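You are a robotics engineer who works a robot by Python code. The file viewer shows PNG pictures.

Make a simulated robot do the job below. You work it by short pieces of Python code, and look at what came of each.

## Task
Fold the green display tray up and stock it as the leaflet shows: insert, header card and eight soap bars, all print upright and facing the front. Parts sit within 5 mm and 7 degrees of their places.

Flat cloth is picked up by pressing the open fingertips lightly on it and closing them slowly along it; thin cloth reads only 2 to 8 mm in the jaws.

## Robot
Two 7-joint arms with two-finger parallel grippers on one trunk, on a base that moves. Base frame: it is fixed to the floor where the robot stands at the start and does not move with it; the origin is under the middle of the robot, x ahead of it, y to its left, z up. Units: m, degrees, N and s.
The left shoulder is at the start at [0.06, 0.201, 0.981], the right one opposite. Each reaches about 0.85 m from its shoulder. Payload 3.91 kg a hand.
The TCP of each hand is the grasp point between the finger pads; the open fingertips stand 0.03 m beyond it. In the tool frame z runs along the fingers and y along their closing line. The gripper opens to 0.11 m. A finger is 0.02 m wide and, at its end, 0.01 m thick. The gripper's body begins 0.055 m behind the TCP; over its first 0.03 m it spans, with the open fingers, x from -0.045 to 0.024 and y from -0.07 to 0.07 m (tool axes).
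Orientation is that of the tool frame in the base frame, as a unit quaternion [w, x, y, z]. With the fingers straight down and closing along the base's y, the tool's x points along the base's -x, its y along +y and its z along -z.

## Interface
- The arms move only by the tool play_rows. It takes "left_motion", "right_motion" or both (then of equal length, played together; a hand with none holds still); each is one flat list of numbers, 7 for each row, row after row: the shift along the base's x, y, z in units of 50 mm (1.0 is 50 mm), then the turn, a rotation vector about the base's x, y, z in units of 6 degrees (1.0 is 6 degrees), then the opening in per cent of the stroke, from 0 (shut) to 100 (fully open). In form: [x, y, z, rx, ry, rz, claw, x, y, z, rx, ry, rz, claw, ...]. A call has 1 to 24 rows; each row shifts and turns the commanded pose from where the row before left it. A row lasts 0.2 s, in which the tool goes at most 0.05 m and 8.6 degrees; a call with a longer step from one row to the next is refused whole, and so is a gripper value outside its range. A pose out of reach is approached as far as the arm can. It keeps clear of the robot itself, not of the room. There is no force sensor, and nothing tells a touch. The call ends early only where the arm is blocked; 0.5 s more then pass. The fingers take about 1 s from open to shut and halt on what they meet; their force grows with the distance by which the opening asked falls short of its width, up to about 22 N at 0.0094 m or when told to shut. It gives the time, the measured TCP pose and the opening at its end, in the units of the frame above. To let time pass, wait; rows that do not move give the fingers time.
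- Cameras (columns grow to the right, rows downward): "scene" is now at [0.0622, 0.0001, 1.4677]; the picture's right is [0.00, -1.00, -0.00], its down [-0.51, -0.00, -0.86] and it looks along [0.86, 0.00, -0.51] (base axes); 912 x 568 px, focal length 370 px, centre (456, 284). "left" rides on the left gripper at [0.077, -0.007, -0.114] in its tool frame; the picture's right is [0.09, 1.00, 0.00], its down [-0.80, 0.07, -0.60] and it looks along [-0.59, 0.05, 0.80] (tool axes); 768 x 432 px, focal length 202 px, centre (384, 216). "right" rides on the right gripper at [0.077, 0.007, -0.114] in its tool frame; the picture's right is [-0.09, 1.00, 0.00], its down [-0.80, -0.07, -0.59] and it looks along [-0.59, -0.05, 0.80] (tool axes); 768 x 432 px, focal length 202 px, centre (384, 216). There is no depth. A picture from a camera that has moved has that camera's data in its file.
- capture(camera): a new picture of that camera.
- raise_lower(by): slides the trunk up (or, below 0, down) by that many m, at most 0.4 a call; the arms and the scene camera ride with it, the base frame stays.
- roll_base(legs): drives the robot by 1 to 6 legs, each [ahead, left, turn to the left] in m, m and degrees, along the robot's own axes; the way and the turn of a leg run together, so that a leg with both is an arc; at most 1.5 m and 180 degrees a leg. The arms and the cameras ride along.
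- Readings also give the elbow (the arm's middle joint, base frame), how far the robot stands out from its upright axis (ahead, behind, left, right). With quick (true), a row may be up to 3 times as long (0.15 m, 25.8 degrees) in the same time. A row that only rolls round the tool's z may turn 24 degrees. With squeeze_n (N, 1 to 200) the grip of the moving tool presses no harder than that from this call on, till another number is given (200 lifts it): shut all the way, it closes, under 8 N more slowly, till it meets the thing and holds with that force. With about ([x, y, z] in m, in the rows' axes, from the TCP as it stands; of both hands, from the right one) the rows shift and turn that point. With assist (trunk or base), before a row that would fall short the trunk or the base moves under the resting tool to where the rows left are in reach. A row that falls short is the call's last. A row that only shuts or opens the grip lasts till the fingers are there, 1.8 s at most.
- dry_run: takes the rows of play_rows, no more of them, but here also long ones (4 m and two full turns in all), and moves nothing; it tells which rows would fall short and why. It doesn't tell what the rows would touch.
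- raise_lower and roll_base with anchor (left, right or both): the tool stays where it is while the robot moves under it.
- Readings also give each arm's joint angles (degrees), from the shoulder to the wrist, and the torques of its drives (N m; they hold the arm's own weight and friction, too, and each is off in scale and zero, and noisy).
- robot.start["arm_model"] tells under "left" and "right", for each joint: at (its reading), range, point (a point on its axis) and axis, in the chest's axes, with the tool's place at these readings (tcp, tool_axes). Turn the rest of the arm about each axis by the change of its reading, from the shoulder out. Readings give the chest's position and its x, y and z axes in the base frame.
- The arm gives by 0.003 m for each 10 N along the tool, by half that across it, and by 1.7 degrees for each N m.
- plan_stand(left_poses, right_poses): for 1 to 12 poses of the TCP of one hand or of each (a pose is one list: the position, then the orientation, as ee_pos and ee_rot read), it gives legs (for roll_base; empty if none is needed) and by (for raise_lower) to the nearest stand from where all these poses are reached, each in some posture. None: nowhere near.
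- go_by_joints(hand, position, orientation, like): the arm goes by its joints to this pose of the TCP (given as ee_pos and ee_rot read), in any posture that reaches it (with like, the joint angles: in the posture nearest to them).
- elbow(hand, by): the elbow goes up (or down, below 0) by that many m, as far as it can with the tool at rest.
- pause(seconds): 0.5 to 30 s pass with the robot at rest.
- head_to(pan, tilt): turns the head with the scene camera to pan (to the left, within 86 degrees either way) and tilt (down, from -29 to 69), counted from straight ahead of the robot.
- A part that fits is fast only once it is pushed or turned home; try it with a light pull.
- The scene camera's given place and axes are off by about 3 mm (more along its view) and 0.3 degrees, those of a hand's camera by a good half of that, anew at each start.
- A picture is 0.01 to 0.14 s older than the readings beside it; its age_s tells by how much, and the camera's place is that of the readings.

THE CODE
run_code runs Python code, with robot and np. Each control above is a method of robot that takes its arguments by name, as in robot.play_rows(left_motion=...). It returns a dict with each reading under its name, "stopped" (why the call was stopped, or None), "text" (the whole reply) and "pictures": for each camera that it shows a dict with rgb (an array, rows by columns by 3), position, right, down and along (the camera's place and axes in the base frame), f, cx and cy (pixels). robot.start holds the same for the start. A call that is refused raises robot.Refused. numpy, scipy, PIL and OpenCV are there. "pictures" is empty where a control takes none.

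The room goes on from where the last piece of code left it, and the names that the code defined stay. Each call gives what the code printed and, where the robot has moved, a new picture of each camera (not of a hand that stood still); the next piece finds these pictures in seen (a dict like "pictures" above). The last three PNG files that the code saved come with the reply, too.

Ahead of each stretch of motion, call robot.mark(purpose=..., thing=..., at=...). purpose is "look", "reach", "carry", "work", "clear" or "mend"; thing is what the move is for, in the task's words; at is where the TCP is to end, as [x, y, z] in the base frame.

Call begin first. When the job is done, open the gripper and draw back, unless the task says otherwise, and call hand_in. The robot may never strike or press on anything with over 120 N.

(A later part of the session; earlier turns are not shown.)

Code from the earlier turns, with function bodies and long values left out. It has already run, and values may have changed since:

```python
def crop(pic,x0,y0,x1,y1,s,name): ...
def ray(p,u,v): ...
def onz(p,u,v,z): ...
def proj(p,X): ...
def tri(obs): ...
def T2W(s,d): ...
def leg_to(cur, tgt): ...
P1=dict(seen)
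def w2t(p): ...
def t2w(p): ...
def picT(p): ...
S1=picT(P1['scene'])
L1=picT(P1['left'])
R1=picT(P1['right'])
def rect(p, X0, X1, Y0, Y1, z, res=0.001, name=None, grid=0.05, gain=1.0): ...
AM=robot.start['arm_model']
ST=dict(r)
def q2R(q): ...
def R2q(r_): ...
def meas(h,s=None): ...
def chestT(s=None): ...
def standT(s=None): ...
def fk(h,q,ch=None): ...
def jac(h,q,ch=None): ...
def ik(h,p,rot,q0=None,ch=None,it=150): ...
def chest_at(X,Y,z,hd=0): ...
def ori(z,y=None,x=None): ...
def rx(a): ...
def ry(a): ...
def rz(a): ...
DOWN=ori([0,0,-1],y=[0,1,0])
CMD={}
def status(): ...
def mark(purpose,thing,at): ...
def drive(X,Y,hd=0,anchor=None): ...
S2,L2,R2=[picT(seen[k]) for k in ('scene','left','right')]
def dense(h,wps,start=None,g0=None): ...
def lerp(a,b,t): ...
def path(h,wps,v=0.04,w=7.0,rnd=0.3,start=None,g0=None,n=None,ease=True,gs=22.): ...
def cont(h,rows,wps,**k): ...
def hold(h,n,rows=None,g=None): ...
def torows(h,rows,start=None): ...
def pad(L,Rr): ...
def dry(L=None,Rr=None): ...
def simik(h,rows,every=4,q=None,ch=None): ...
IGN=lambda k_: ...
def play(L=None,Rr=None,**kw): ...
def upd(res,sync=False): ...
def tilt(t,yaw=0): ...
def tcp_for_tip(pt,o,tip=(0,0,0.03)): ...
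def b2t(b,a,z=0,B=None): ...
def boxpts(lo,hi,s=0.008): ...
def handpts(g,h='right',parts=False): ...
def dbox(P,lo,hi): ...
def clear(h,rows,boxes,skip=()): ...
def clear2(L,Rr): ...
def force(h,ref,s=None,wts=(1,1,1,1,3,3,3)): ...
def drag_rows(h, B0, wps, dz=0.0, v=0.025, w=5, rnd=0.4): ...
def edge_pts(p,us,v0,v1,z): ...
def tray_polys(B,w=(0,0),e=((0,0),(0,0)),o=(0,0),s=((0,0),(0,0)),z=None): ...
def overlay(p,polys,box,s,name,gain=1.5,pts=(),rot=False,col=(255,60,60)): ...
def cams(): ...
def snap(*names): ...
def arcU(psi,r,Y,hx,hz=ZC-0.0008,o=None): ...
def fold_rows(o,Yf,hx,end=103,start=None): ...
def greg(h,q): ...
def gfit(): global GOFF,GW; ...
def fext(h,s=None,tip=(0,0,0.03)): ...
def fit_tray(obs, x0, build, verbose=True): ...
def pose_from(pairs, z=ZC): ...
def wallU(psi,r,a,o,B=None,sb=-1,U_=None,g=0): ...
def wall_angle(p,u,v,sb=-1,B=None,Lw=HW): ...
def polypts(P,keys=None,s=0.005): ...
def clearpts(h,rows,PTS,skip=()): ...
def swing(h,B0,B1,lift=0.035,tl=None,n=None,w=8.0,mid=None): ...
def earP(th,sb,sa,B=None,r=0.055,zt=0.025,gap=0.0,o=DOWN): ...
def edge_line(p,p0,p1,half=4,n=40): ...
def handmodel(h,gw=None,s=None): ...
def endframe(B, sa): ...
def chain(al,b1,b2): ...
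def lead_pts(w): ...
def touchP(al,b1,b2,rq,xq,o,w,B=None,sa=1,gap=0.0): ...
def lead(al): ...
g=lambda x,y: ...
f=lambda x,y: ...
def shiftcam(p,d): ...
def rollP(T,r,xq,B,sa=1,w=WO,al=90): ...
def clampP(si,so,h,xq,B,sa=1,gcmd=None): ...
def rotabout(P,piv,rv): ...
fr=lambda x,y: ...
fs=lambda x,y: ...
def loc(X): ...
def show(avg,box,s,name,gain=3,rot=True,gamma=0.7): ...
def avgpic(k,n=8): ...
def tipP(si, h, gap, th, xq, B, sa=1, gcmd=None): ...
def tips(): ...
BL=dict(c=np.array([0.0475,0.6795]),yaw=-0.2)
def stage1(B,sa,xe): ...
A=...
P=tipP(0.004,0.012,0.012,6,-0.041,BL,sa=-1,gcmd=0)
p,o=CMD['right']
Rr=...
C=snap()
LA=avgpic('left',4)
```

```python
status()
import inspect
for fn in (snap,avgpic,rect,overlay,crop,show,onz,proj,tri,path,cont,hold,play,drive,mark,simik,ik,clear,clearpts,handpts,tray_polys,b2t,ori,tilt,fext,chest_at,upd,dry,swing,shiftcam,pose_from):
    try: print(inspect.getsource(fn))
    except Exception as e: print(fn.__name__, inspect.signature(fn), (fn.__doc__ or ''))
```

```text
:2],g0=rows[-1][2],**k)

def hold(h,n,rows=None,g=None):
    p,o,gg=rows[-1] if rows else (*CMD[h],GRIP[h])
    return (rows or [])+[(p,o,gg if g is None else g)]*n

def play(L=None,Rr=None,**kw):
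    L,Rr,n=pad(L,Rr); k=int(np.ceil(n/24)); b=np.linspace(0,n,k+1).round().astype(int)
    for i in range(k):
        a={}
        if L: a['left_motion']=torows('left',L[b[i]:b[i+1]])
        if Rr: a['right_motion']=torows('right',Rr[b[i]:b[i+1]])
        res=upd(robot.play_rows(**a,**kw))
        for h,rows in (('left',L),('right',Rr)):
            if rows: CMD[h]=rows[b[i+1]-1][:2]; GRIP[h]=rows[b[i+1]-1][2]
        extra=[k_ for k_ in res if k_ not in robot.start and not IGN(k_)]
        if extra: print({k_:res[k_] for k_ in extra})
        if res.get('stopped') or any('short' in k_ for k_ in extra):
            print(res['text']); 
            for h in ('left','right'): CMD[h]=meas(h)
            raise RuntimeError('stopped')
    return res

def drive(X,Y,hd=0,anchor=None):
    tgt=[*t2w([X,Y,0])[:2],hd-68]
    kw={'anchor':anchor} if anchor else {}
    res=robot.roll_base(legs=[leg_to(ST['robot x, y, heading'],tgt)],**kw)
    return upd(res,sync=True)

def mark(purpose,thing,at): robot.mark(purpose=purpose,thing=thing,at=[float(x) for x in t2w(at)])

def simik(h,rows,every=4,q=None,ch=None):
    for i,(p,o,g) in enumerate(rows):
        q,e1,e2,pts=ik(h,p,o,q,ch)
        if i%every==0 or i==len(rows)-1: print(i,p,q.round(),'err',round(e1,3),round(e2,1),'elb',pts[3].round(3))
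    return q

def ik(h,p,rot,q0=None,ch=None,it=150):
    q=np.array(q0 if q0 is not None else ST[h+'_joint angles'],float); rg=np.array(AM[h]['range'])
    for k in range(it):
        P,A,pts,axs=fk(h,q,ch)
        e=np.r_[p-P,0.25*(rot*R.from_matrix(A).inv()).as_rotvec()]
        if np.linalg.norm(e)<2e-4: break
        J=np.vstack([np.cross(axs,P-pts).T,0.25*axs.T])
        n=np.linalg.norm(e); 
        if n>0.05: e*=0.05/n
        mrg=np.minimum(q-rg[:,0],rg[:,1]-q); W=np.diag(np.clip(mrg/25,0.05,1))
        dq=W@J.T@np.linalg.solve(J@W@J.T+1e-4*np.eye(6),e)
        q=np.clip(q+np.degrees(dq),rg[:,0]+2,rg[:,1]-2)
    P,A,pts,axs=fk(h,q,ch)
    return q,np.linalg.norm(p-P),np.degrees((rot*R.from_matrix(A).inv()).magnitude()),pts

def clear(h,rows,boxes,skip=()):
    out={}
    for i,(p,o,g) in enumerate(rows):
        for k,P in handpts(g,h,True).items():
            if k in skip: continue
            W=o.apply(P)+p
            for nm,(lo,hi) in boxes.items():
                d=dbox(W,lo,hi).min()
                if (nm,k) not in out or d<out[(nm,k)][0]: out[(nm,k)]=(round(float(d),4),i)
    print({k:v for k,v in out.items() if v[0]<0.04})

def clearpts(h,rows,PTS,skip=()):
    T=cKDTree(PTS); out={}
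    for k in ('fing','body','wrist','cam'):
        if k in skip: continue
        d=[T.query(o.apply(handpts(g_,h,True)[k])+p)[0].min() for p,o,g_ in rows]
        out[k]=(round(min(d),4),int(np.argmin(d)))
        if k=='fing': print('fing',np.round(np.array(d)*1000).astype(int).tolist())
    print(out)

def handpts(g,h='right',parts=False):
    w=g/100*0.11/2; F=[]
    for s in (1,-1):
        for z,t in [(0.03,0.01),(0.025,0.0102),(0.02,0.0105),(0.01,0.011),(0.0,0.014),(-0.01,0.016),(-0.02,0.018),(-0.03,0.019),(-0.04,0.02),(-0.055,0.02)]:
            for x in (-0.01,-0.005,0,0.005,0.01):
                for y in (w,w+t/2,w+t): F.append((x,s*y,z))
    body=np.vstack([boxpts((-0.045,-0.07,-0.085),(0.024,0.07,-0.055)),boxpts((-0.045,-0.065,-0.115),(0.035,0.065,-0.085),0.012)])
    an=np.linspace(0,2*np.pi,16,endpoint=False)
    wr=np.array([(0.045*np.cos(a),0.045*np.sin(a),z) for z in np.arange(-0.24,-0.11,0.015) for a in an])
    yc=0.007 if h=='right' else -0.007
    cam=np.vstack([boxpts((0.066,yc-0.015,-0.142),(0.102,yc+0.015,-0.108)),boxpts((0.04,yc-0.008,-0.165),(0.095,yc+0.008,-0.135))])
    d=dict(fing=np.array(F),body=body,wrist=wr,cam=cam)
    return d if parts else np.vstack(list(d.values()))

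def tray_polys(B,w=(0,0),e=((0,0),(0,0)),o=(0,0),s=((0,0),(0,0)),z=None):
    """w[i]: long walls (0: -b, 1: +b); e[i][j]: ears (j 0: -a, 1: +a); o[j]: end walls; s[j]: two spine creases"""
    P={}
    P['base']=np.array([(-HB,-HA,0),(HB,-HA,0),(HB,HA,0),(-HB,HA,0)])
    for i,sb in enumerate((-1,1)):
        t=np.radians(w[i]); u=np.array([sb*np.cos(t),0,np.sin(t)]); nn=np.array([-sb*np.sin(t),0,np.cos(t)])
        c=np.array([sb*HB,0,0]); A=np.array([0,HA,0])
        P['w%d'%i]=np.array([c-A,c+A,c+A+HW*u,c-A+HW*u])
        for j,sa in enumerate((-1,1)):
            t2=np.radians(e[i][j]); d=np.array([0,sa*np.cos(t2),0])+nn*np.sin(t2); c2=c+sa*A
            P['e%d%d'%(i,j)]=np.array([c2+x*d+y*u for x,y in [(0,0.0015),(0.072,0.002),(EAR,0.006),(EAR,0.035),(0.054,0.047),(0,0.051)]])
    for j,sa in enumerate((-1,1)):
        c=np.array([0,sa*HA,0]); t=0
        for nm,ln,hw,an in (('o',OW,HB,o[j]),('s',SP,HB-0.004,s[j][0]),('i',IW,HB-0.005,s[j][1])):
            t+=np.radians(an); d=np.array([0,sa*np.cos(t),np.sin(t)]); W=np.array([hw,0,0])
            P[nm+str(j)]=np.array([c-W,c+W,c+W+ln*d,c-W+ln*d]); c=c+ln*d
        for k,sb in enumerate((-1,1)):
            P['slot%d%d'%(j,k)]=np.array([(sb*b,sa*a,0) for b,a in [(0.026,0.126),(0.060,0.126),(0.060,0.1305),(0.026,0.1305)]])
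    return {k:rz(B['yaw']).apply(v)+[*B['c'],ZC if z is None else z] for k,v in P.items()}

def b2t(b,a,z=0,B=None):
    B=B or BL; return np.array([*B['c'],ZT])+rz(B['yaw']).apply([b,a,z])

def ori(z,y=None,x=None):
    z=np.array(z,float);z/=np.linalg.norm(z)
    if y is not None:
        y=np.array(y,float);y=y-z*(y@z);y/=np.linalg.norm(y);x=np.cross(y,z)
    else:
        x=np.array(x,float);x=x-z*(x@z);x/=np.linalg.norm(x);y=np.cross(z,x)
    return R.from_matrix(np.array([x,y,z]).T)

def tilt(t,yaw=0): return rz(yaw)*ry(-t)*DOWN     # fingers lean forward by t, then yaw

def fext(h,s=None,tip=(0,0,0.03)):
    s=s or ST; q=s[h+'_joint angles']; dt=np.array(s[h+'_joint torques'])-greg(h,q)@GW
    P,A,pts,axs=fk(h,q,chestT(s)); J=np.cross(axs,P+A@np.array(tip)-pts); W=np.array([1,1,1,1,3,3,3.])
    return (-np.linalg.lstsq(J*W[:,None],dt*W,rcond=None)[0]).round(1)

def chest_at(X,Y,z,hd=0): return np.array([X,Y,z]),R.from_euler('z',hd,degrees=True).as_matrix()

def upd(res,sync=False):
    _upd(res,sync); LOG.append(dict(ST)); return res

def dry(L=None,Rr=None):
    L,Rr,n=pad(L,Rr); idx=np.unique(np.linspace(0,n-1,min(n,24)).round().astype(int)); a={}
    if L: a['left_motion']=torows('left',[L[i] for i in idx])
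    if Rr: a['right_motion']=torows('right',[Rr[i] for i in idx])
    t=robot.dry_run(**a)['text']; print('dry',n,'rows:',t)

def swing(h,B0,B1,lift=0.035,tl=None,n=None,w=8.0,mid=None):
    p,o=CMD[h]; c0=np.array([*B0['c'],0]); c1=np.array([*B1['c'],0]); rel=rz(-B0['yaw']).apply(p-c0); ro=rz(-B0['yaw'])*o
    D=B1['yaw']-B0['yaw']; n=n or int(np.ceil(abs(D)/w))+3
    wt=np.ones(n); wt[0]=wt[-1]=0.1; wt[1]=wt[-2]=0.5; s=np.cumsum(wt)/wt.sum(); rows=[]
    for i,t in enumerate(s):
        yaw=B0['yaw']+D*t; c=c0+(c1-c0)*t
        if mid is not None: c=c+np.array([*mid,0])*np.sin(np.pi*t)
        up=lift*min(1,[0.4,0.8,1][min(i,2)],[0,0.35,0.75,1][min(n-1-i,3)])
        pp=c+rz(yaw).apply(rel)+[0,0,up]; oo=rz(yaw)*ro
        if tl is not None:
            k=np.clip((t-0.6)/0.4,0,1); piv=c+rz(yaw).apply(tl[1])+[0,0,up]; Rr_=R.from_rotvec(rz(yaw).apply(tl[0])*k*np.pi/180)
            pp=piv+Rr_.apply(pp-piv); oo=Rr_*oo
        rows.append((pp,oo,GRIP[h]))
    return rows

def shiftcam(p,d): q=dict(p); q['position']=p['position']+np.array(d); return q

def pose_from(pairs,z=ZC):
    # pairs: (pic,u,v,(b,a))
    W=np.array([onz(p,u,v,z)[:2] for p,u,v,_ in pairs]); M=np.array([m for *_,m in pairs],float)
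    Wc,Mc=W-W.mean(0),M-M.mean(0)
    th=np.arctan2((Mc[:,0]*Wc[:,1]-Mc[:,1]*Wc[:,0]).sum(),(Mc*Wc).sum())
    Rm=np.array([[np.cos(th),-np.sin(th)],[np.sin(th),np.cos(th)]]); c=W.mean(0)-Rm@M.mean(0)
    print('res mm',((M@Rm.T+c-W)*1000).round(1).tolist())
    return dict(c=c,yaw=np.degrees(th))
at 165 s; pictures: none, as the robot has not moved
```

```python
status()
```

```text
left pos [0.0527 0.7375 0.8934] err mm [ 0.7 -0.5 10.9] deg [ 0.1 -0.3  0. ] w 0.0621 q [-22.8, 48.9, -3.2, 73.2, -18.0, 65.9, 28.9] tau [-1.49, -4.03, 0.42, 0.43, 0.19, -0.3, -0.03] elb [-0.202  0.877  1.221]
right pos [0.0186 0.3591 1.0591] err mm [-1.4 -0.9 -0.9] deg [0.  0.  0.2] w 0.044 q [-6.0, 24.8, -14.6, 65.0, -13.8, 88.3, -7.1] tau [-4.9, -10.94, 1.25, -6.26, -0.12, -0.07, 0.07] elb [-0.292  0.4    1.273]
stand [-0.4951  0.6884  0.2   ] chest z 0.9813 t 164.6
at 165 s; pictures: none, as the robot has not moved
```

```python
S3=avgpic('scene',6)
show(S3['rgb'],(0,0,912,568),1.6,'a.png')
import glob,os
print(sorted(glob.glob('*.png')), os.getcwd())
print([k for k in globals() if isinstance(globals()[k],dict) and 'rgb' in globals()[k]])
```

```text
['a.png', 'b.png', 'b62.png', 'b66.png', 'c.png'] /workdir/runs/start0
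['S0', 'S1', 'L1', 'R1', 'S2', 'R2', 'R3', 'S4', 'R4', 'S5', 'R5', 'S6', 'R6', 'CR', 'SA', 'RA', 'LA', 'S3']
at 165 s; pictures: a.png
```

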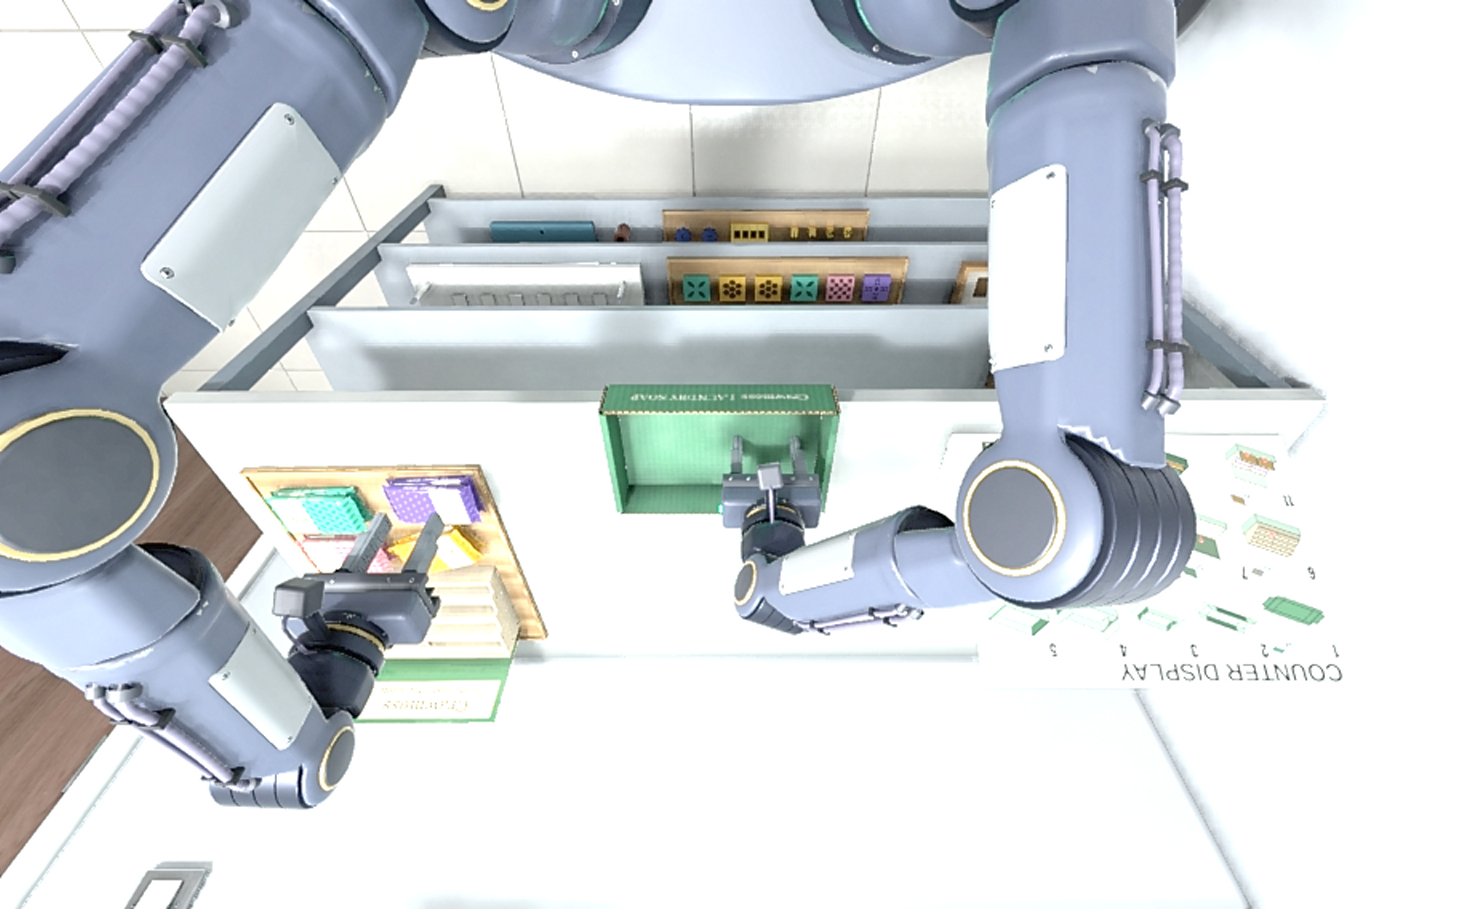

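```python
def sh(p,box,s,name,gain=1,rot=False,gamma=1): show(np.asarray(p['rgb'],float),box,s,name,gain=gain,rot=rot,gamma=gamma)
sh(S3,(0,0,912,568),1.6,'a.png')
RR=avgpic('right',6); sh(RR,(0,0,768,432),2,'b.png',rot=True,gain=1.3)
for k in ['S0','S1','L1','R1','S2','R2']:
    print(k,globals()[k]['position'].round(3),np.round(globals()[k]['along'],2))
sh(S1,(0,0,912,568),1.6,'c.png')
```

```text
S0 [-0.097 -0.396  1.468] [ 0.32  0.8  -0.51]
S1 [-0.459  0.767  1.468] [ 0.86  0.   -0.51]
L1 [-0.184  0.921  1.222] [ 0.59  0.05 -0.81]
R1 [-0.201  0.573  1.158] [ 0.59 -0.05 -0.81]
S2 [-0.289  0.718  1.442] [ 0.67  0.   -0.74]
R2 [-0.02   0.523  1.158] [ 0.59 -0.05 -0.81]
at 165 s; pictures: a.png, b.png, c.png
```

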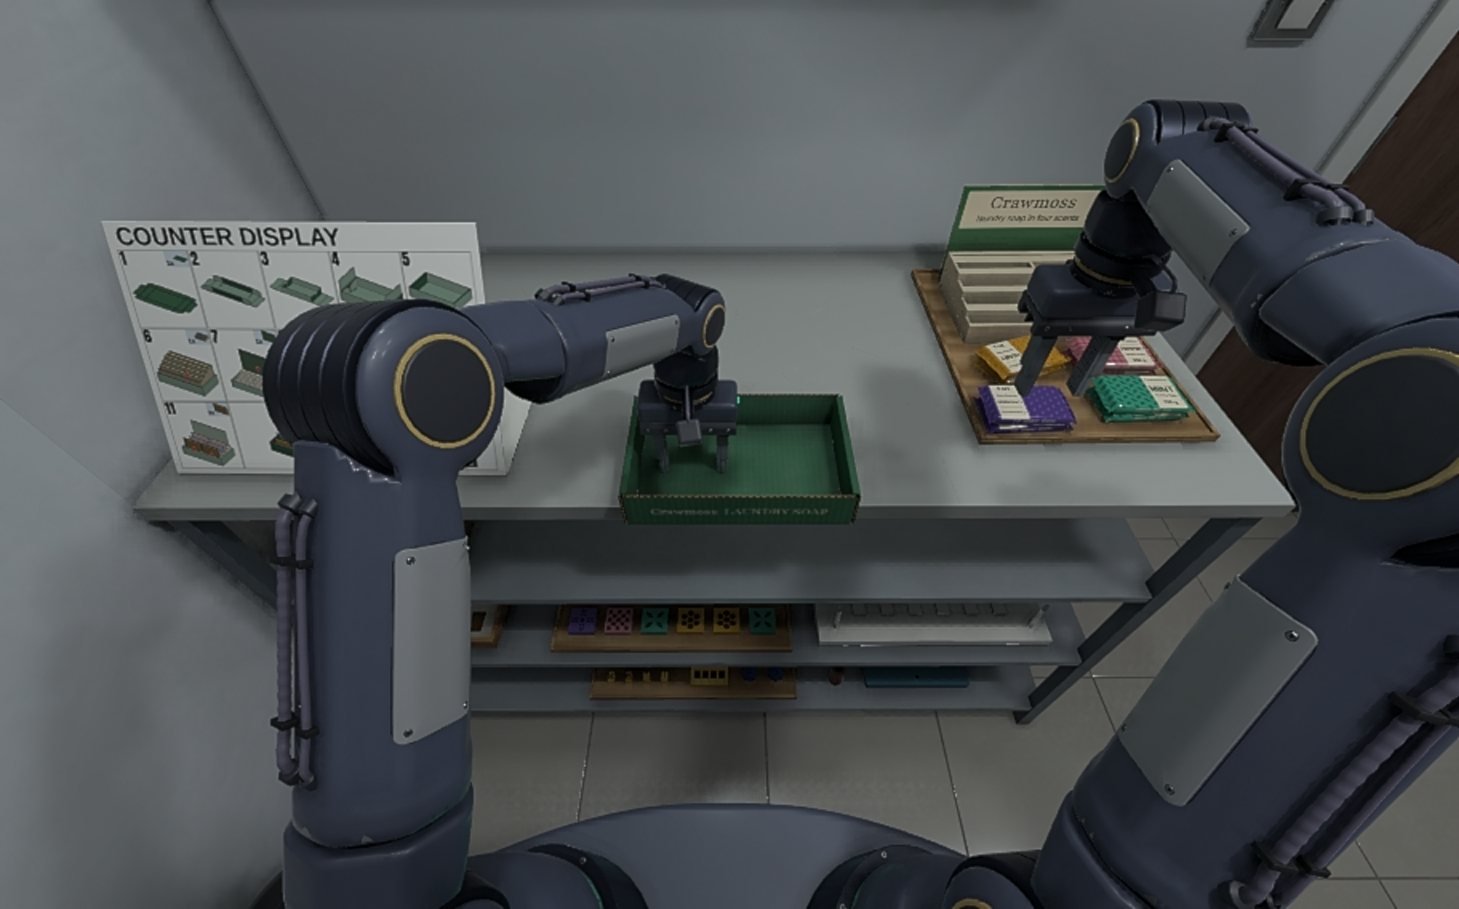

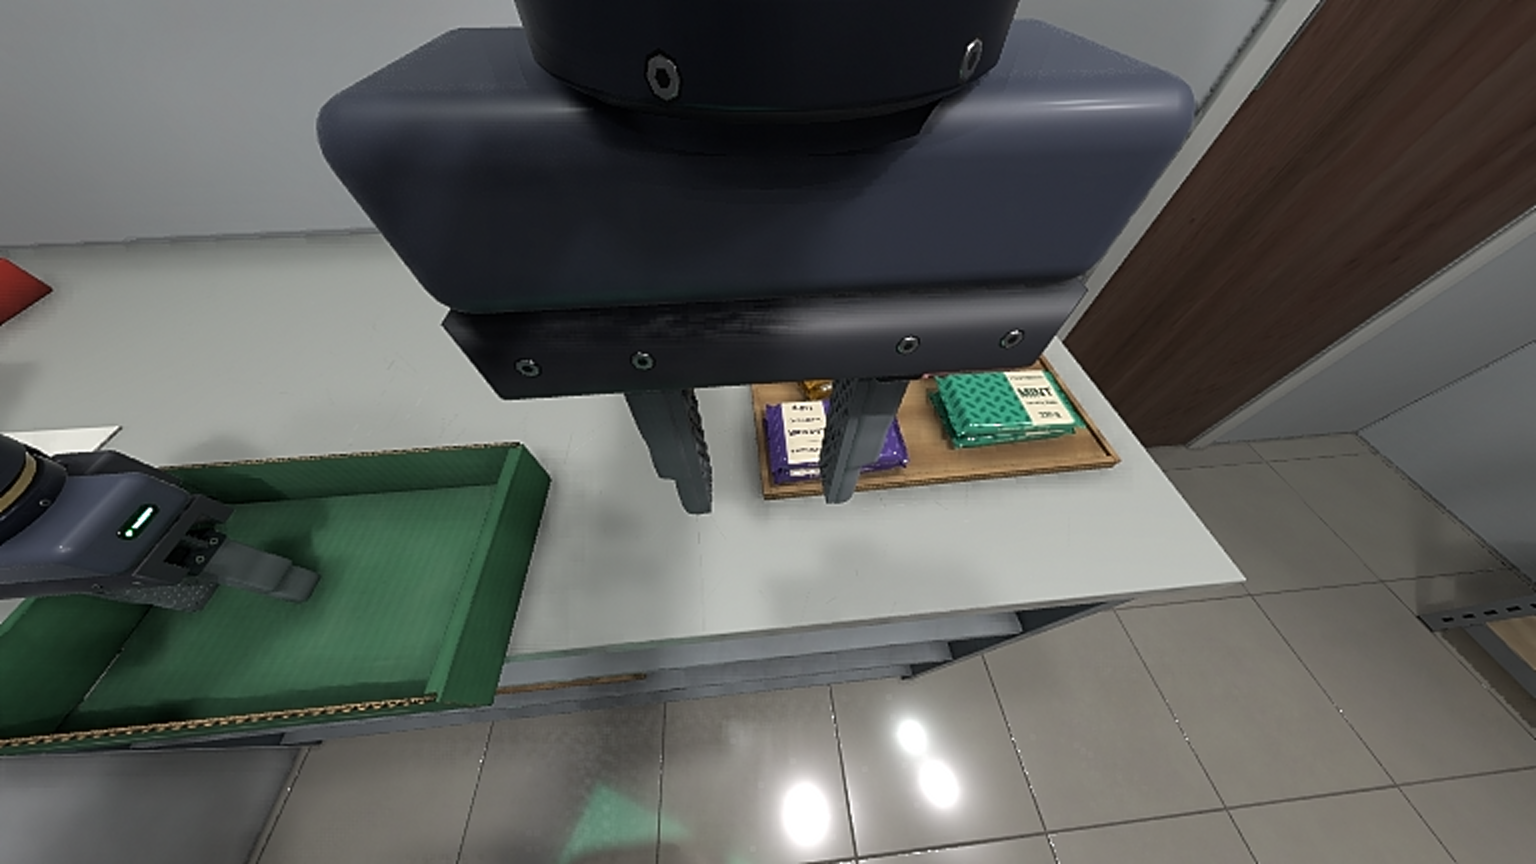

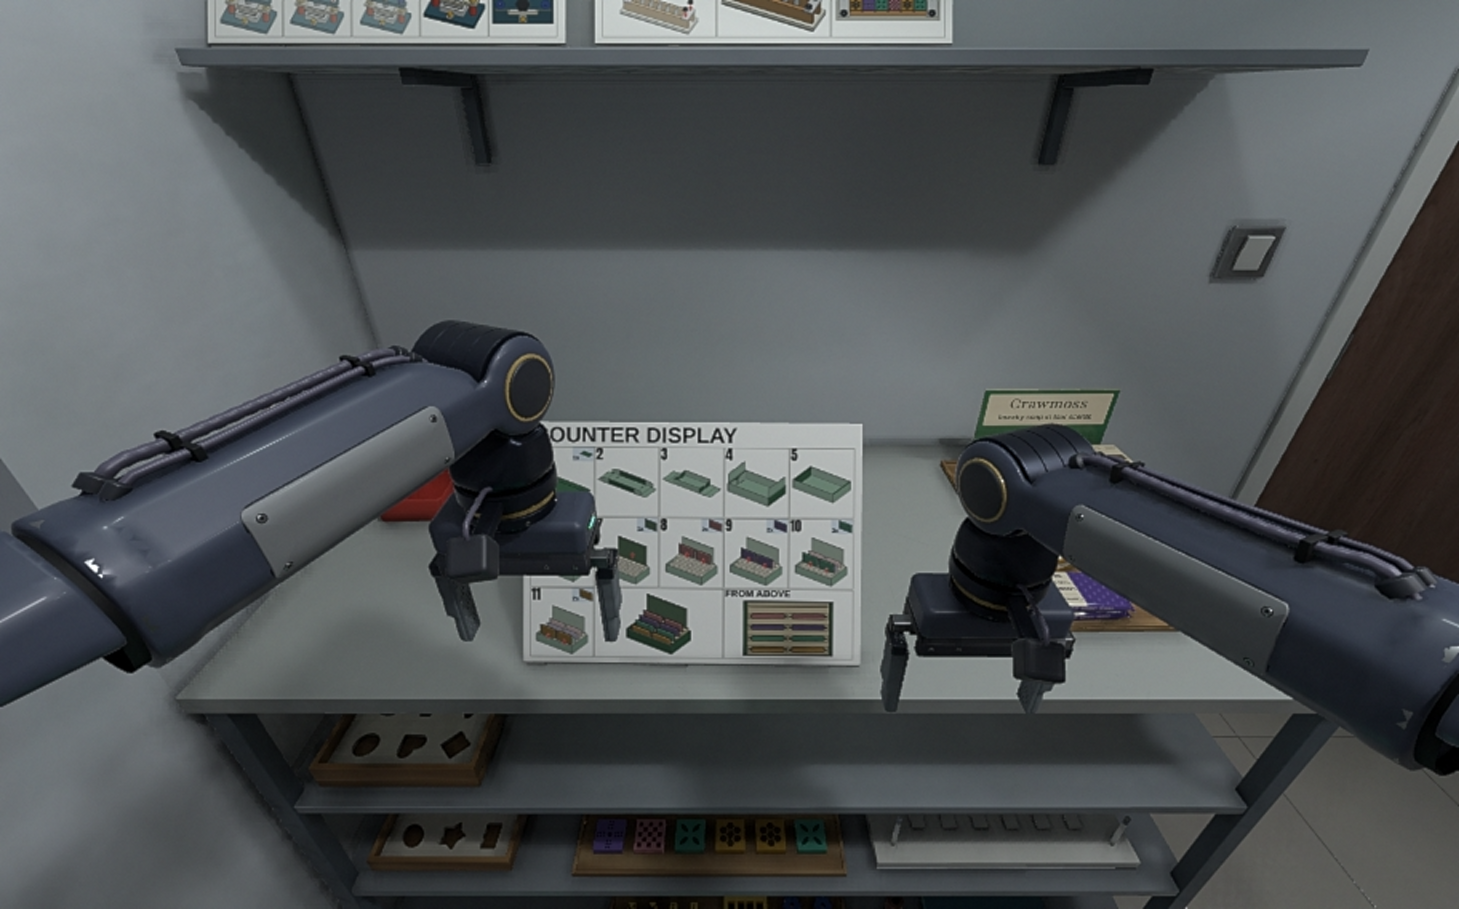

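```python
for k in ['R3','S4','R4','S5','R5','S6','R6','CR','SA','RA','LA']:
    try: print(k,globals()[k]['position'].round(3),np.round(globals()[k]['along'],2))
    except Exception as e: print(k,e)
sh(S2,(0,0,912,568),1.6,'a.png')
sh(R2,(0,0,768,432),2,'b.png',rot=True,gain=1.2)
sh(S1,(320,255,545,420),6,'c.png',gain=1.1)
```

```text
R3 [0.179 0.487 1.094] [-0.48  0.48 -0.73]
S4 [-0.289  0.719  1.442] [ 0.67 -0.   -0.74]
R4 [0.162 0.917 1.071] [-0.48  0.47 -0.74]
S5 [-0.289  0.719  1.442] [ 0.67 -0.   -0.74]
R5 [0.264 0.806 0.958] [ 0.9   0.31 -0.3 ]
S6 [-0.29   0.719  1.442] [ 0.67 -0.   -0.74]
R6 [0.051 0.58  0.938] [ 0.94  0.16 -0.29]
CR [-0.077  0.516  1.106] [ 0.59 -0.06 -0.8 ]
SA [-0.442  0.69   1.441] [ 0.67  0.   -0.75]
RA [-0.01   0.524  1.032] [ 0.59 -0.05 -0.8 ]
LA [-0.026  0.732  1.007] [ 0.6   0.05 -0.8 ]
at 165 s; pictures: a.png, b.png, c.png
```

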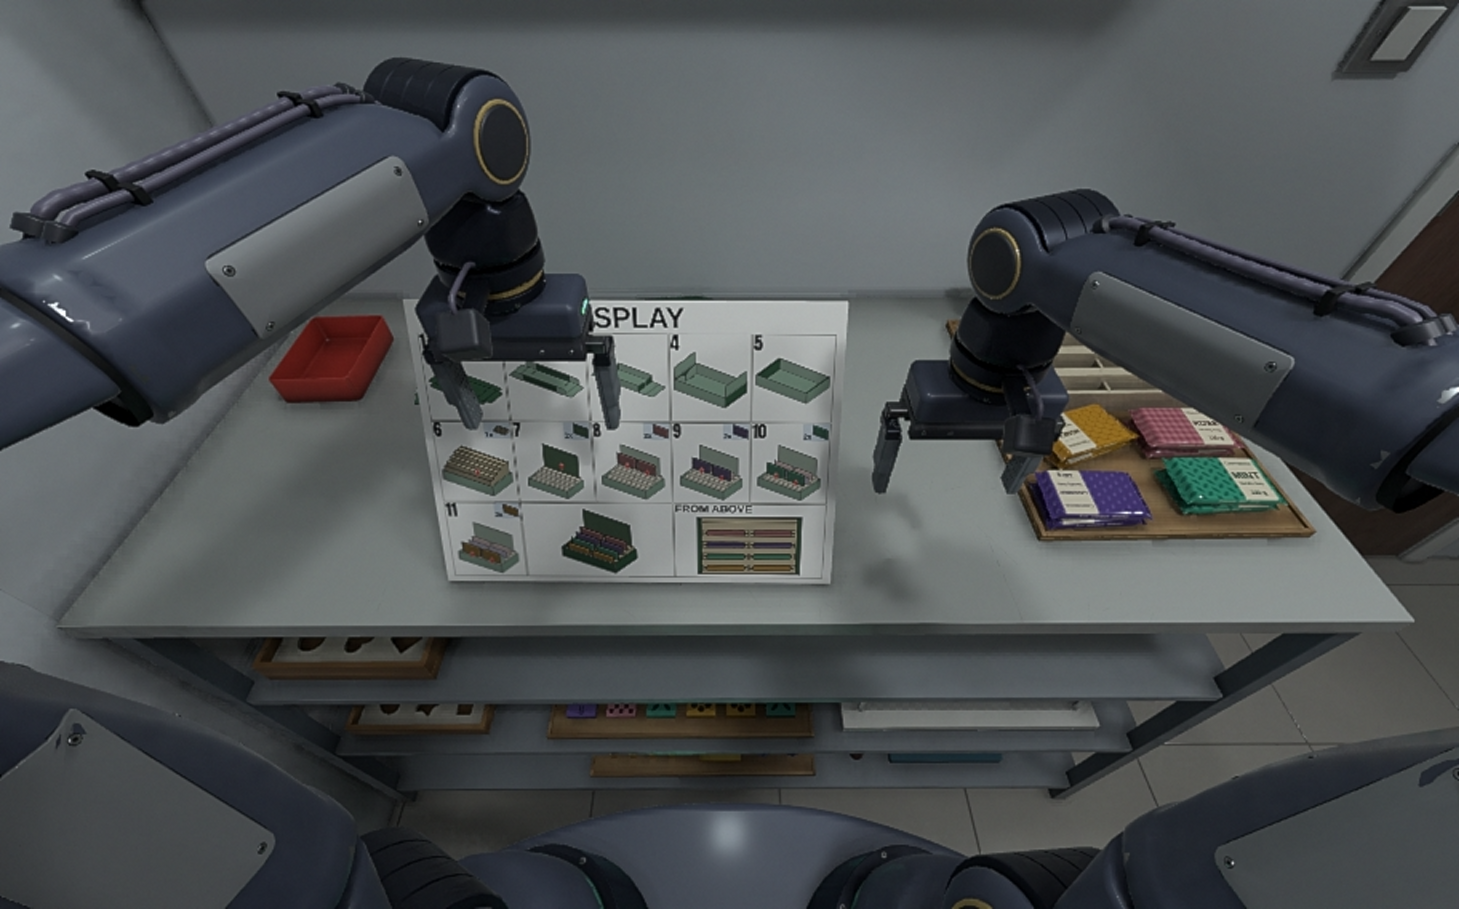

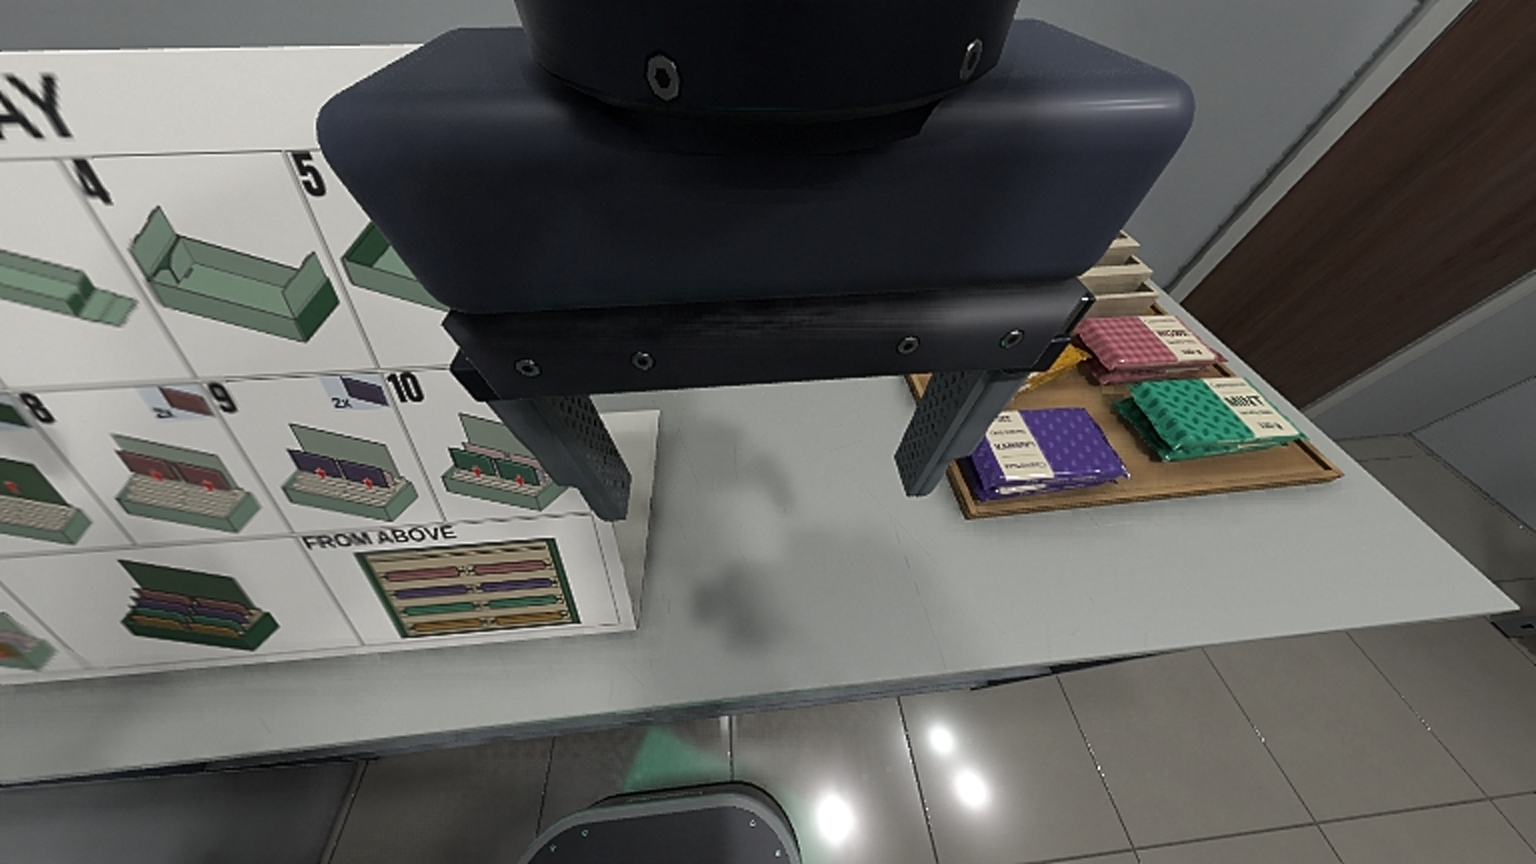

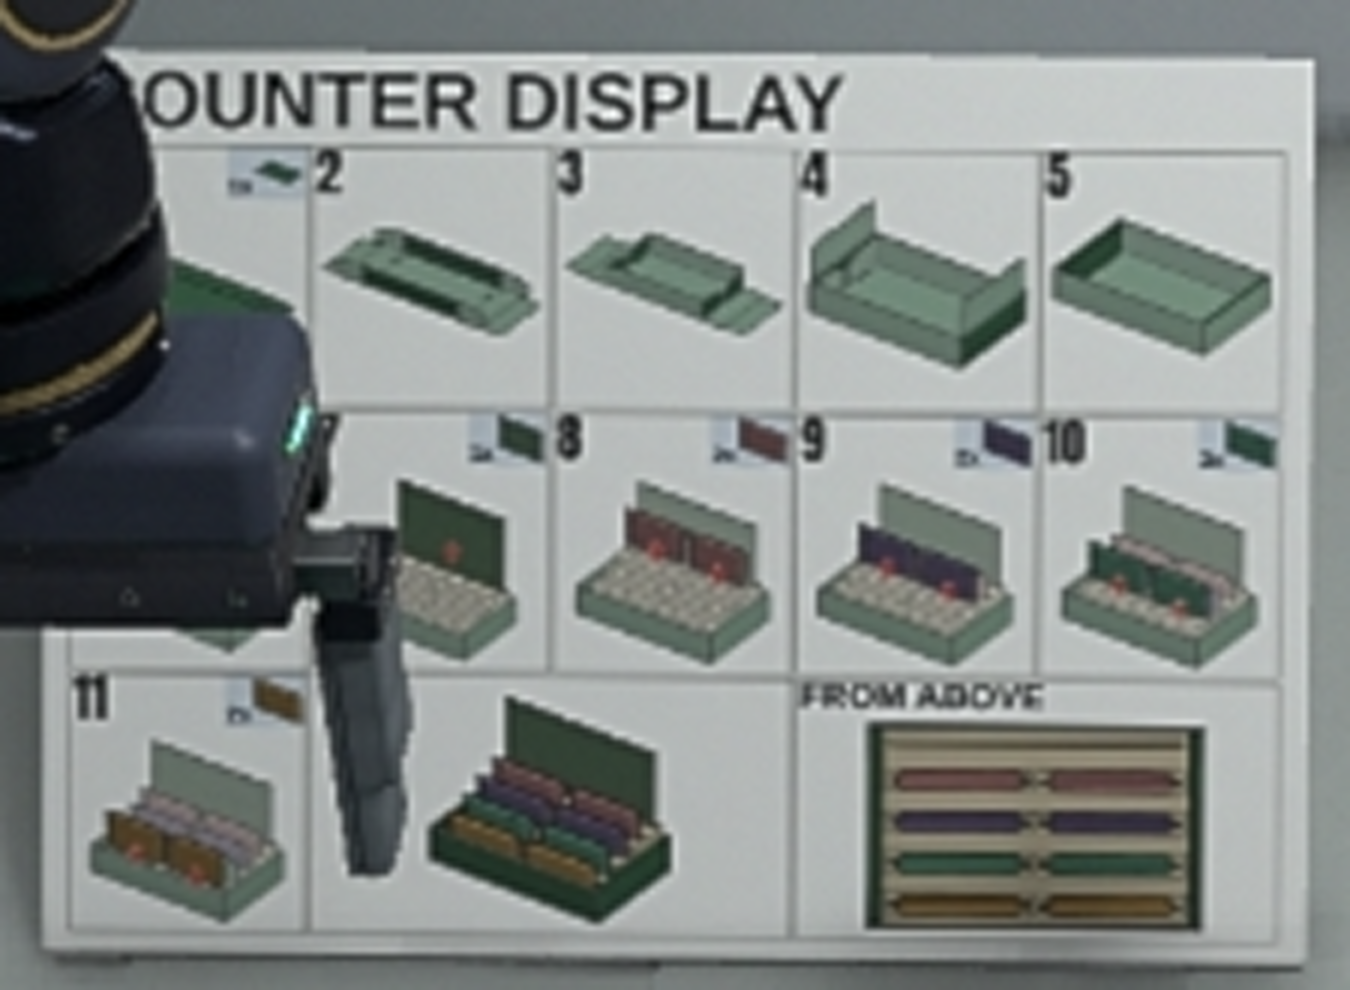

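```python
for a,b in [((389.8,18),(475.5,15.4)),((401.8,3.5),(491.4,7.9)),((296,6),(391.6,20.3))]:
    print(tri([(L1,*a),(R1,*b)]))
print(S1['position'])
print({k:v for k,v in ST.items() if 'stand' in k or 'out' in k})
print(list(robot.start.keys()))
sh(R1,(300,0,560,80),5,'a.png',gain=1.8); sh(L1,(220,0,480,80),5,'b.png',gain=1.8)
sh(R2,(330,0,560,80),5,'c.png',gain=1.8)
```

```text
(array([-0.3358,  0.9304,  0.103 ]), [array([-0.3,  2.6]), array([ 0.6, -2.8])])
(array([-0.3569,  0.9674,  0.1579]), [array([-1.6,  7.9]), array([ 2.7, -8.7])])
(array([-0.3235,  0.6098,  0.2476]), [array([0. , 0.1]), array([ 0. , -0.1])])
[-0.4589  0.7674  1.4676]
{'stands out': [0.597, 0.287, 0.293, 0.388], "left joints allow a turn about the tool's z of": [220.0, -190.0], "right joints allow a turn about the tool's z of": [220.0, -170.0]}
['stopped', 'text', 'time_s', 'left_ee_pos', 'left_ee_rot', 'left_grip_width', 'left_joint angles', 'left_joint torques', 'left_elbow', 'right_ee_pos', 'right_ee_rot', 'right_grip_width', 'right_joint angles', 'right_joint torques', 'right_elbow', 'trunk travel left (down, up)', 'robot x, y, heading', 'stands out', 'chest position', 'chest axes', 'head pan, tilt', 'pictures', 'arm_model']
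at 165 s; pictures: a.png, b.png, c.png
```

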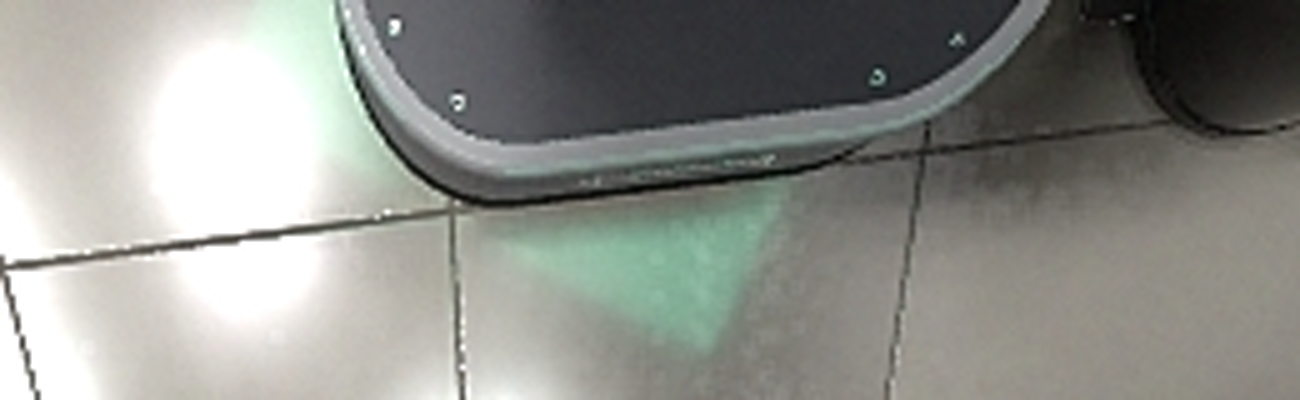

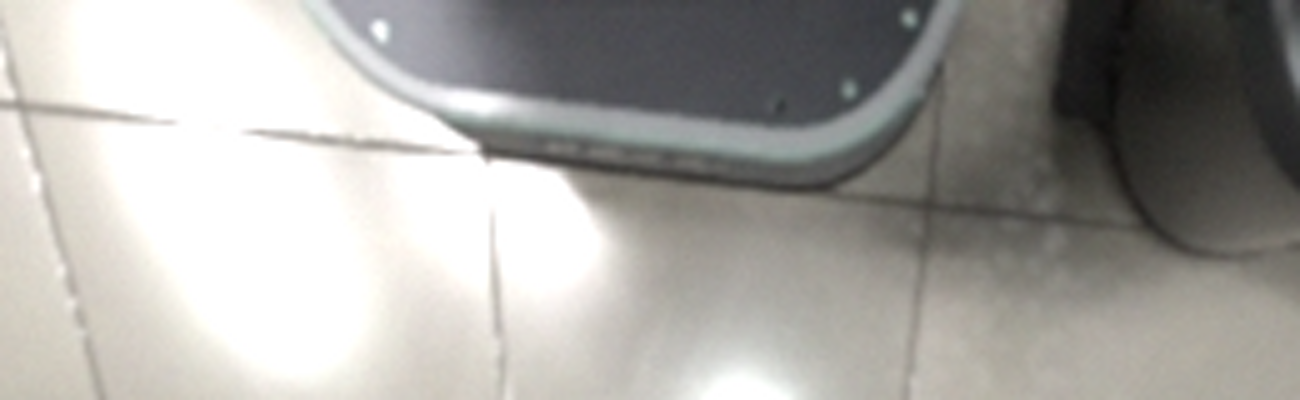

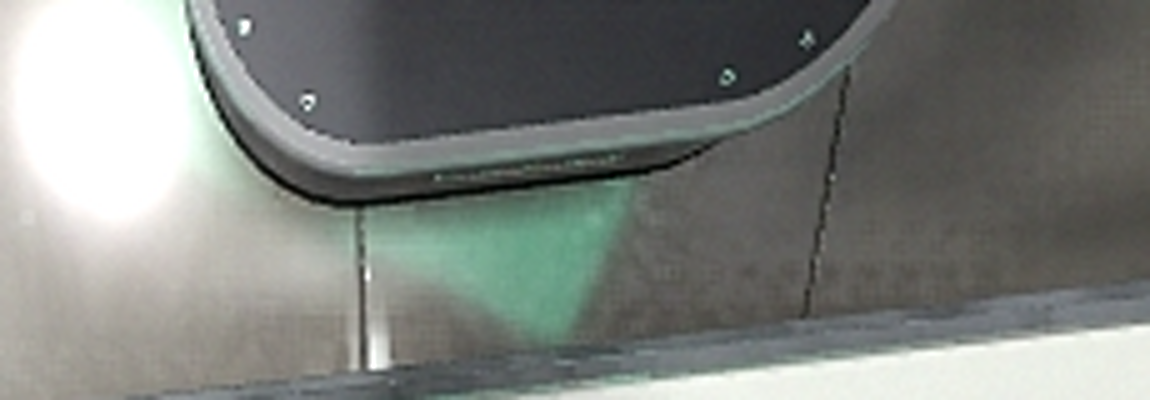

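```python
for a,b in [((375.6,21),(475.5,15.4)),((389.8,18),(491.4,7.9)),((296,6),(391.6,20.3))]:
    print(tri([(L1,*a),(R1,*b)]))
c=np.array([S1['position'][0]-0.062,0.767])
print('centre',c)
# outline of top rim (z~0.24) and bottom (z~0.03)
for z,pts in [(0.24,[(345,0),(350,60),(400,130),(480,168),(600,160),(800,140),(900,125),(980,75),(1050,0)]),(0.03,[(335,0),(345,70),(380,140),(440,192),(500,207),(600,198),(800,175),(860,155)])]:
    print(z,[ (onz(R1,300+u/5,v/5,z)[:2]-c).round(3).tolist() for u,v in pts])
for z,pts in [(0.24,[(300,0),(370,70),(450,120),(600,140),(780,165),(860,140),(920,80),(960,0)]),(0.03,[(480,150),(600,170),(800,188),(860,175),(915,120)])]:
    print(z,[ (onz(L1,220+u/5,v/5,z)[:2]-c).round(3).tolist() for u,v in pts])
```

```text
(array([-0.3109,  0.8809,  0.2472]), [array([ 0., -0.]), array([0., 0.])])
(array([-0.3239,  0.9296,  0.2436]), [array([ 0. , -0.2]), array([-0.1,  0.3])])
(array([-0.3235,  0.6098,  0.2476]), [array([0. , 0.1]), array([ 0. , -0.1])])
centre [-0.5209  0.767 ]
0.24 [[0.144, -0.225], [0.171, -0.225], [0.207, -0.196], [0.231, -0.144], [0.234, -0.063], [0.235, 0.07], [0.234, 0.135], [0.214, 0.183], [0.183, 0.219]]
0.03 [[0.103, -0.24], [0.142, -0.237], [0.186, -0.214], [0.222, -0.167], [0.236, -0.117], [0.238, -0.033], [0.238, 0.133], [0.23, 0.181]]
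0.24 [[0.186, -0.211], [0.217, -0.17], [0.237, -0.118], [0.238, -0.012], [0.24, 0.117], [0.222, 0.173], [0.188, 0.211], [0.147, 0.233]]
0.03 [[0.233, -0.152], [0.237, -0.048], [0.233, 0.128], [0.22, 0.18], [0.181, 0.223]]
at 165 s; pictures: none, as the robot has not moved
```

```python
print(AM['left']['range'],AM['right']['range'])
print(ST['trunk travel left (down, up)'])
q=np.array(ST['left_joint angles'])
for t in np.linspace(0,1,5):
    ch=chest_at(-0.495+0.195*t,0.688-0.188*t,0.981)
    q,e1,e2,pts=ik('left',np.array([0.052,0.738,0.893]),DOWN,q,ch); print(q.round(),round(e1,4),pts[3].round(3))
rows=path('left',[(np.array([0.34,0.613,0.893]),DOWN,55)],v=0.03)
simik('left',rows,3,q,ch)
print(ST['chest position'],ST['robot x, y, heading'])
```

```text
[[-129.0, 129.0], [-84.0, 118.0], [-147.0, 147.0], [2.0, 152.0], [-164.0, 164.0], [-115.0, 115.0], [-172.0, 172.0]] [[-129.0, 129.0], [-84.0, 118.0], [-147.0, 147.0], [2.0, 152.0], [-164.0, 164.0], [-115.0, 115.0], [-172.0, 172.0]]
[-0.425, 0.165]
[-22.  49.  -3.  72. -18.  67.  28.] 0.0 [-0.2    0.874  1.222]
[-20.  39.  -4.  88. -19.  60.  28.] 0.0 [-0.188  0.863  1.253]
[-18.  30.  -6. 101. -21.  55.  25.] 0.0 [-0.18   0.848  1.275]
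[-14.  20.  -7. 113. -22.  52.  22.] 0.0 [-0.177  0.83   1.289]
[-10.  11. -10. 122. -24.  50.  16.] 0.0 [-0.179  0.805  1.297]
0 [0.0651 0.7323 0.883 ] [-10.  14. -10. 120. -24.  49.  17.] err 0.0 0.0 elb [-0.159  0.8    1.294]
3 [0.1436 0.6982 0.8858] [-12.  26.  -8. 104. -21.  53.  18.] err 0.0 0.0 elb [-0.095  0.776  1.276]
6 [0.2222 0.6641 0.8887] [-13.  38.  -6.  85. -19.  61.  18.] err 0.0 0.0 elb [-0.037  0.748  1.246]
9 [0.3007 0.63   0.8916] [-13.  52.  -5.  61. -17.  71.  17.] err 0.0 0.0 elb [0.018 0.714 1.198]
11 [0.34  0.613 0.893] [-13.  61.  -4.  45. -16.  78.  15.] err 0.0 0.0 elb [0.045 0.694 1.16 ]
[0.9218, 0.7738, 0.9813] [0.9188, 0.7759, -67.8]
at 165 s; pictures: none, as the robot has not moved
```

```python
mark('carry','green display tray',[0.34,0.613,0.89])
r=drive(-0.29,0.50,0,anchor='left')
status(); print(fext('left'))
S7=avgpic('scene',6); R7=avgpic('right',6); L7=avgpic('left',6)
sh(S7,(0,0,912,568),1.6,'a.png',gain=1.2); sh(R7,(0,0,768,432),2,'b.png',rot=True,gain=1.3)
```

```text
left pos [0.0527 0.7374 0.8933] err mm [0. 0. 0.] deg [0. 0. 0.] w 0.0617 q [-11.2, 9.0, -10.5, 123.9, -24.4, 49.6, 16.9] tau [1.08, 2.01, -0.32, 2.1, 0.09, 0.18, -0.01] elb [-0.178  0.809  1.299]
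right pos [0.2214 0.1705 1.0591] err mm [0. 0. 0.] deg [0. 0. 0.] w 0.044 q [-6.0, 24.9, -14.6, 65.0, -13.9, 88.2, -7.1] tau [-4.61, -11.25, 1.3, -6.62, -0.05, 0.02, 0.0] elb [-0.091  0.211  1.272]
stand [-0.2914  0.5017  0.2   ] chest z 0.98 t 170.6
[ 0.3  0.1 29.9]
at 171 s; pictures: scene, right, a.png, b.png
```

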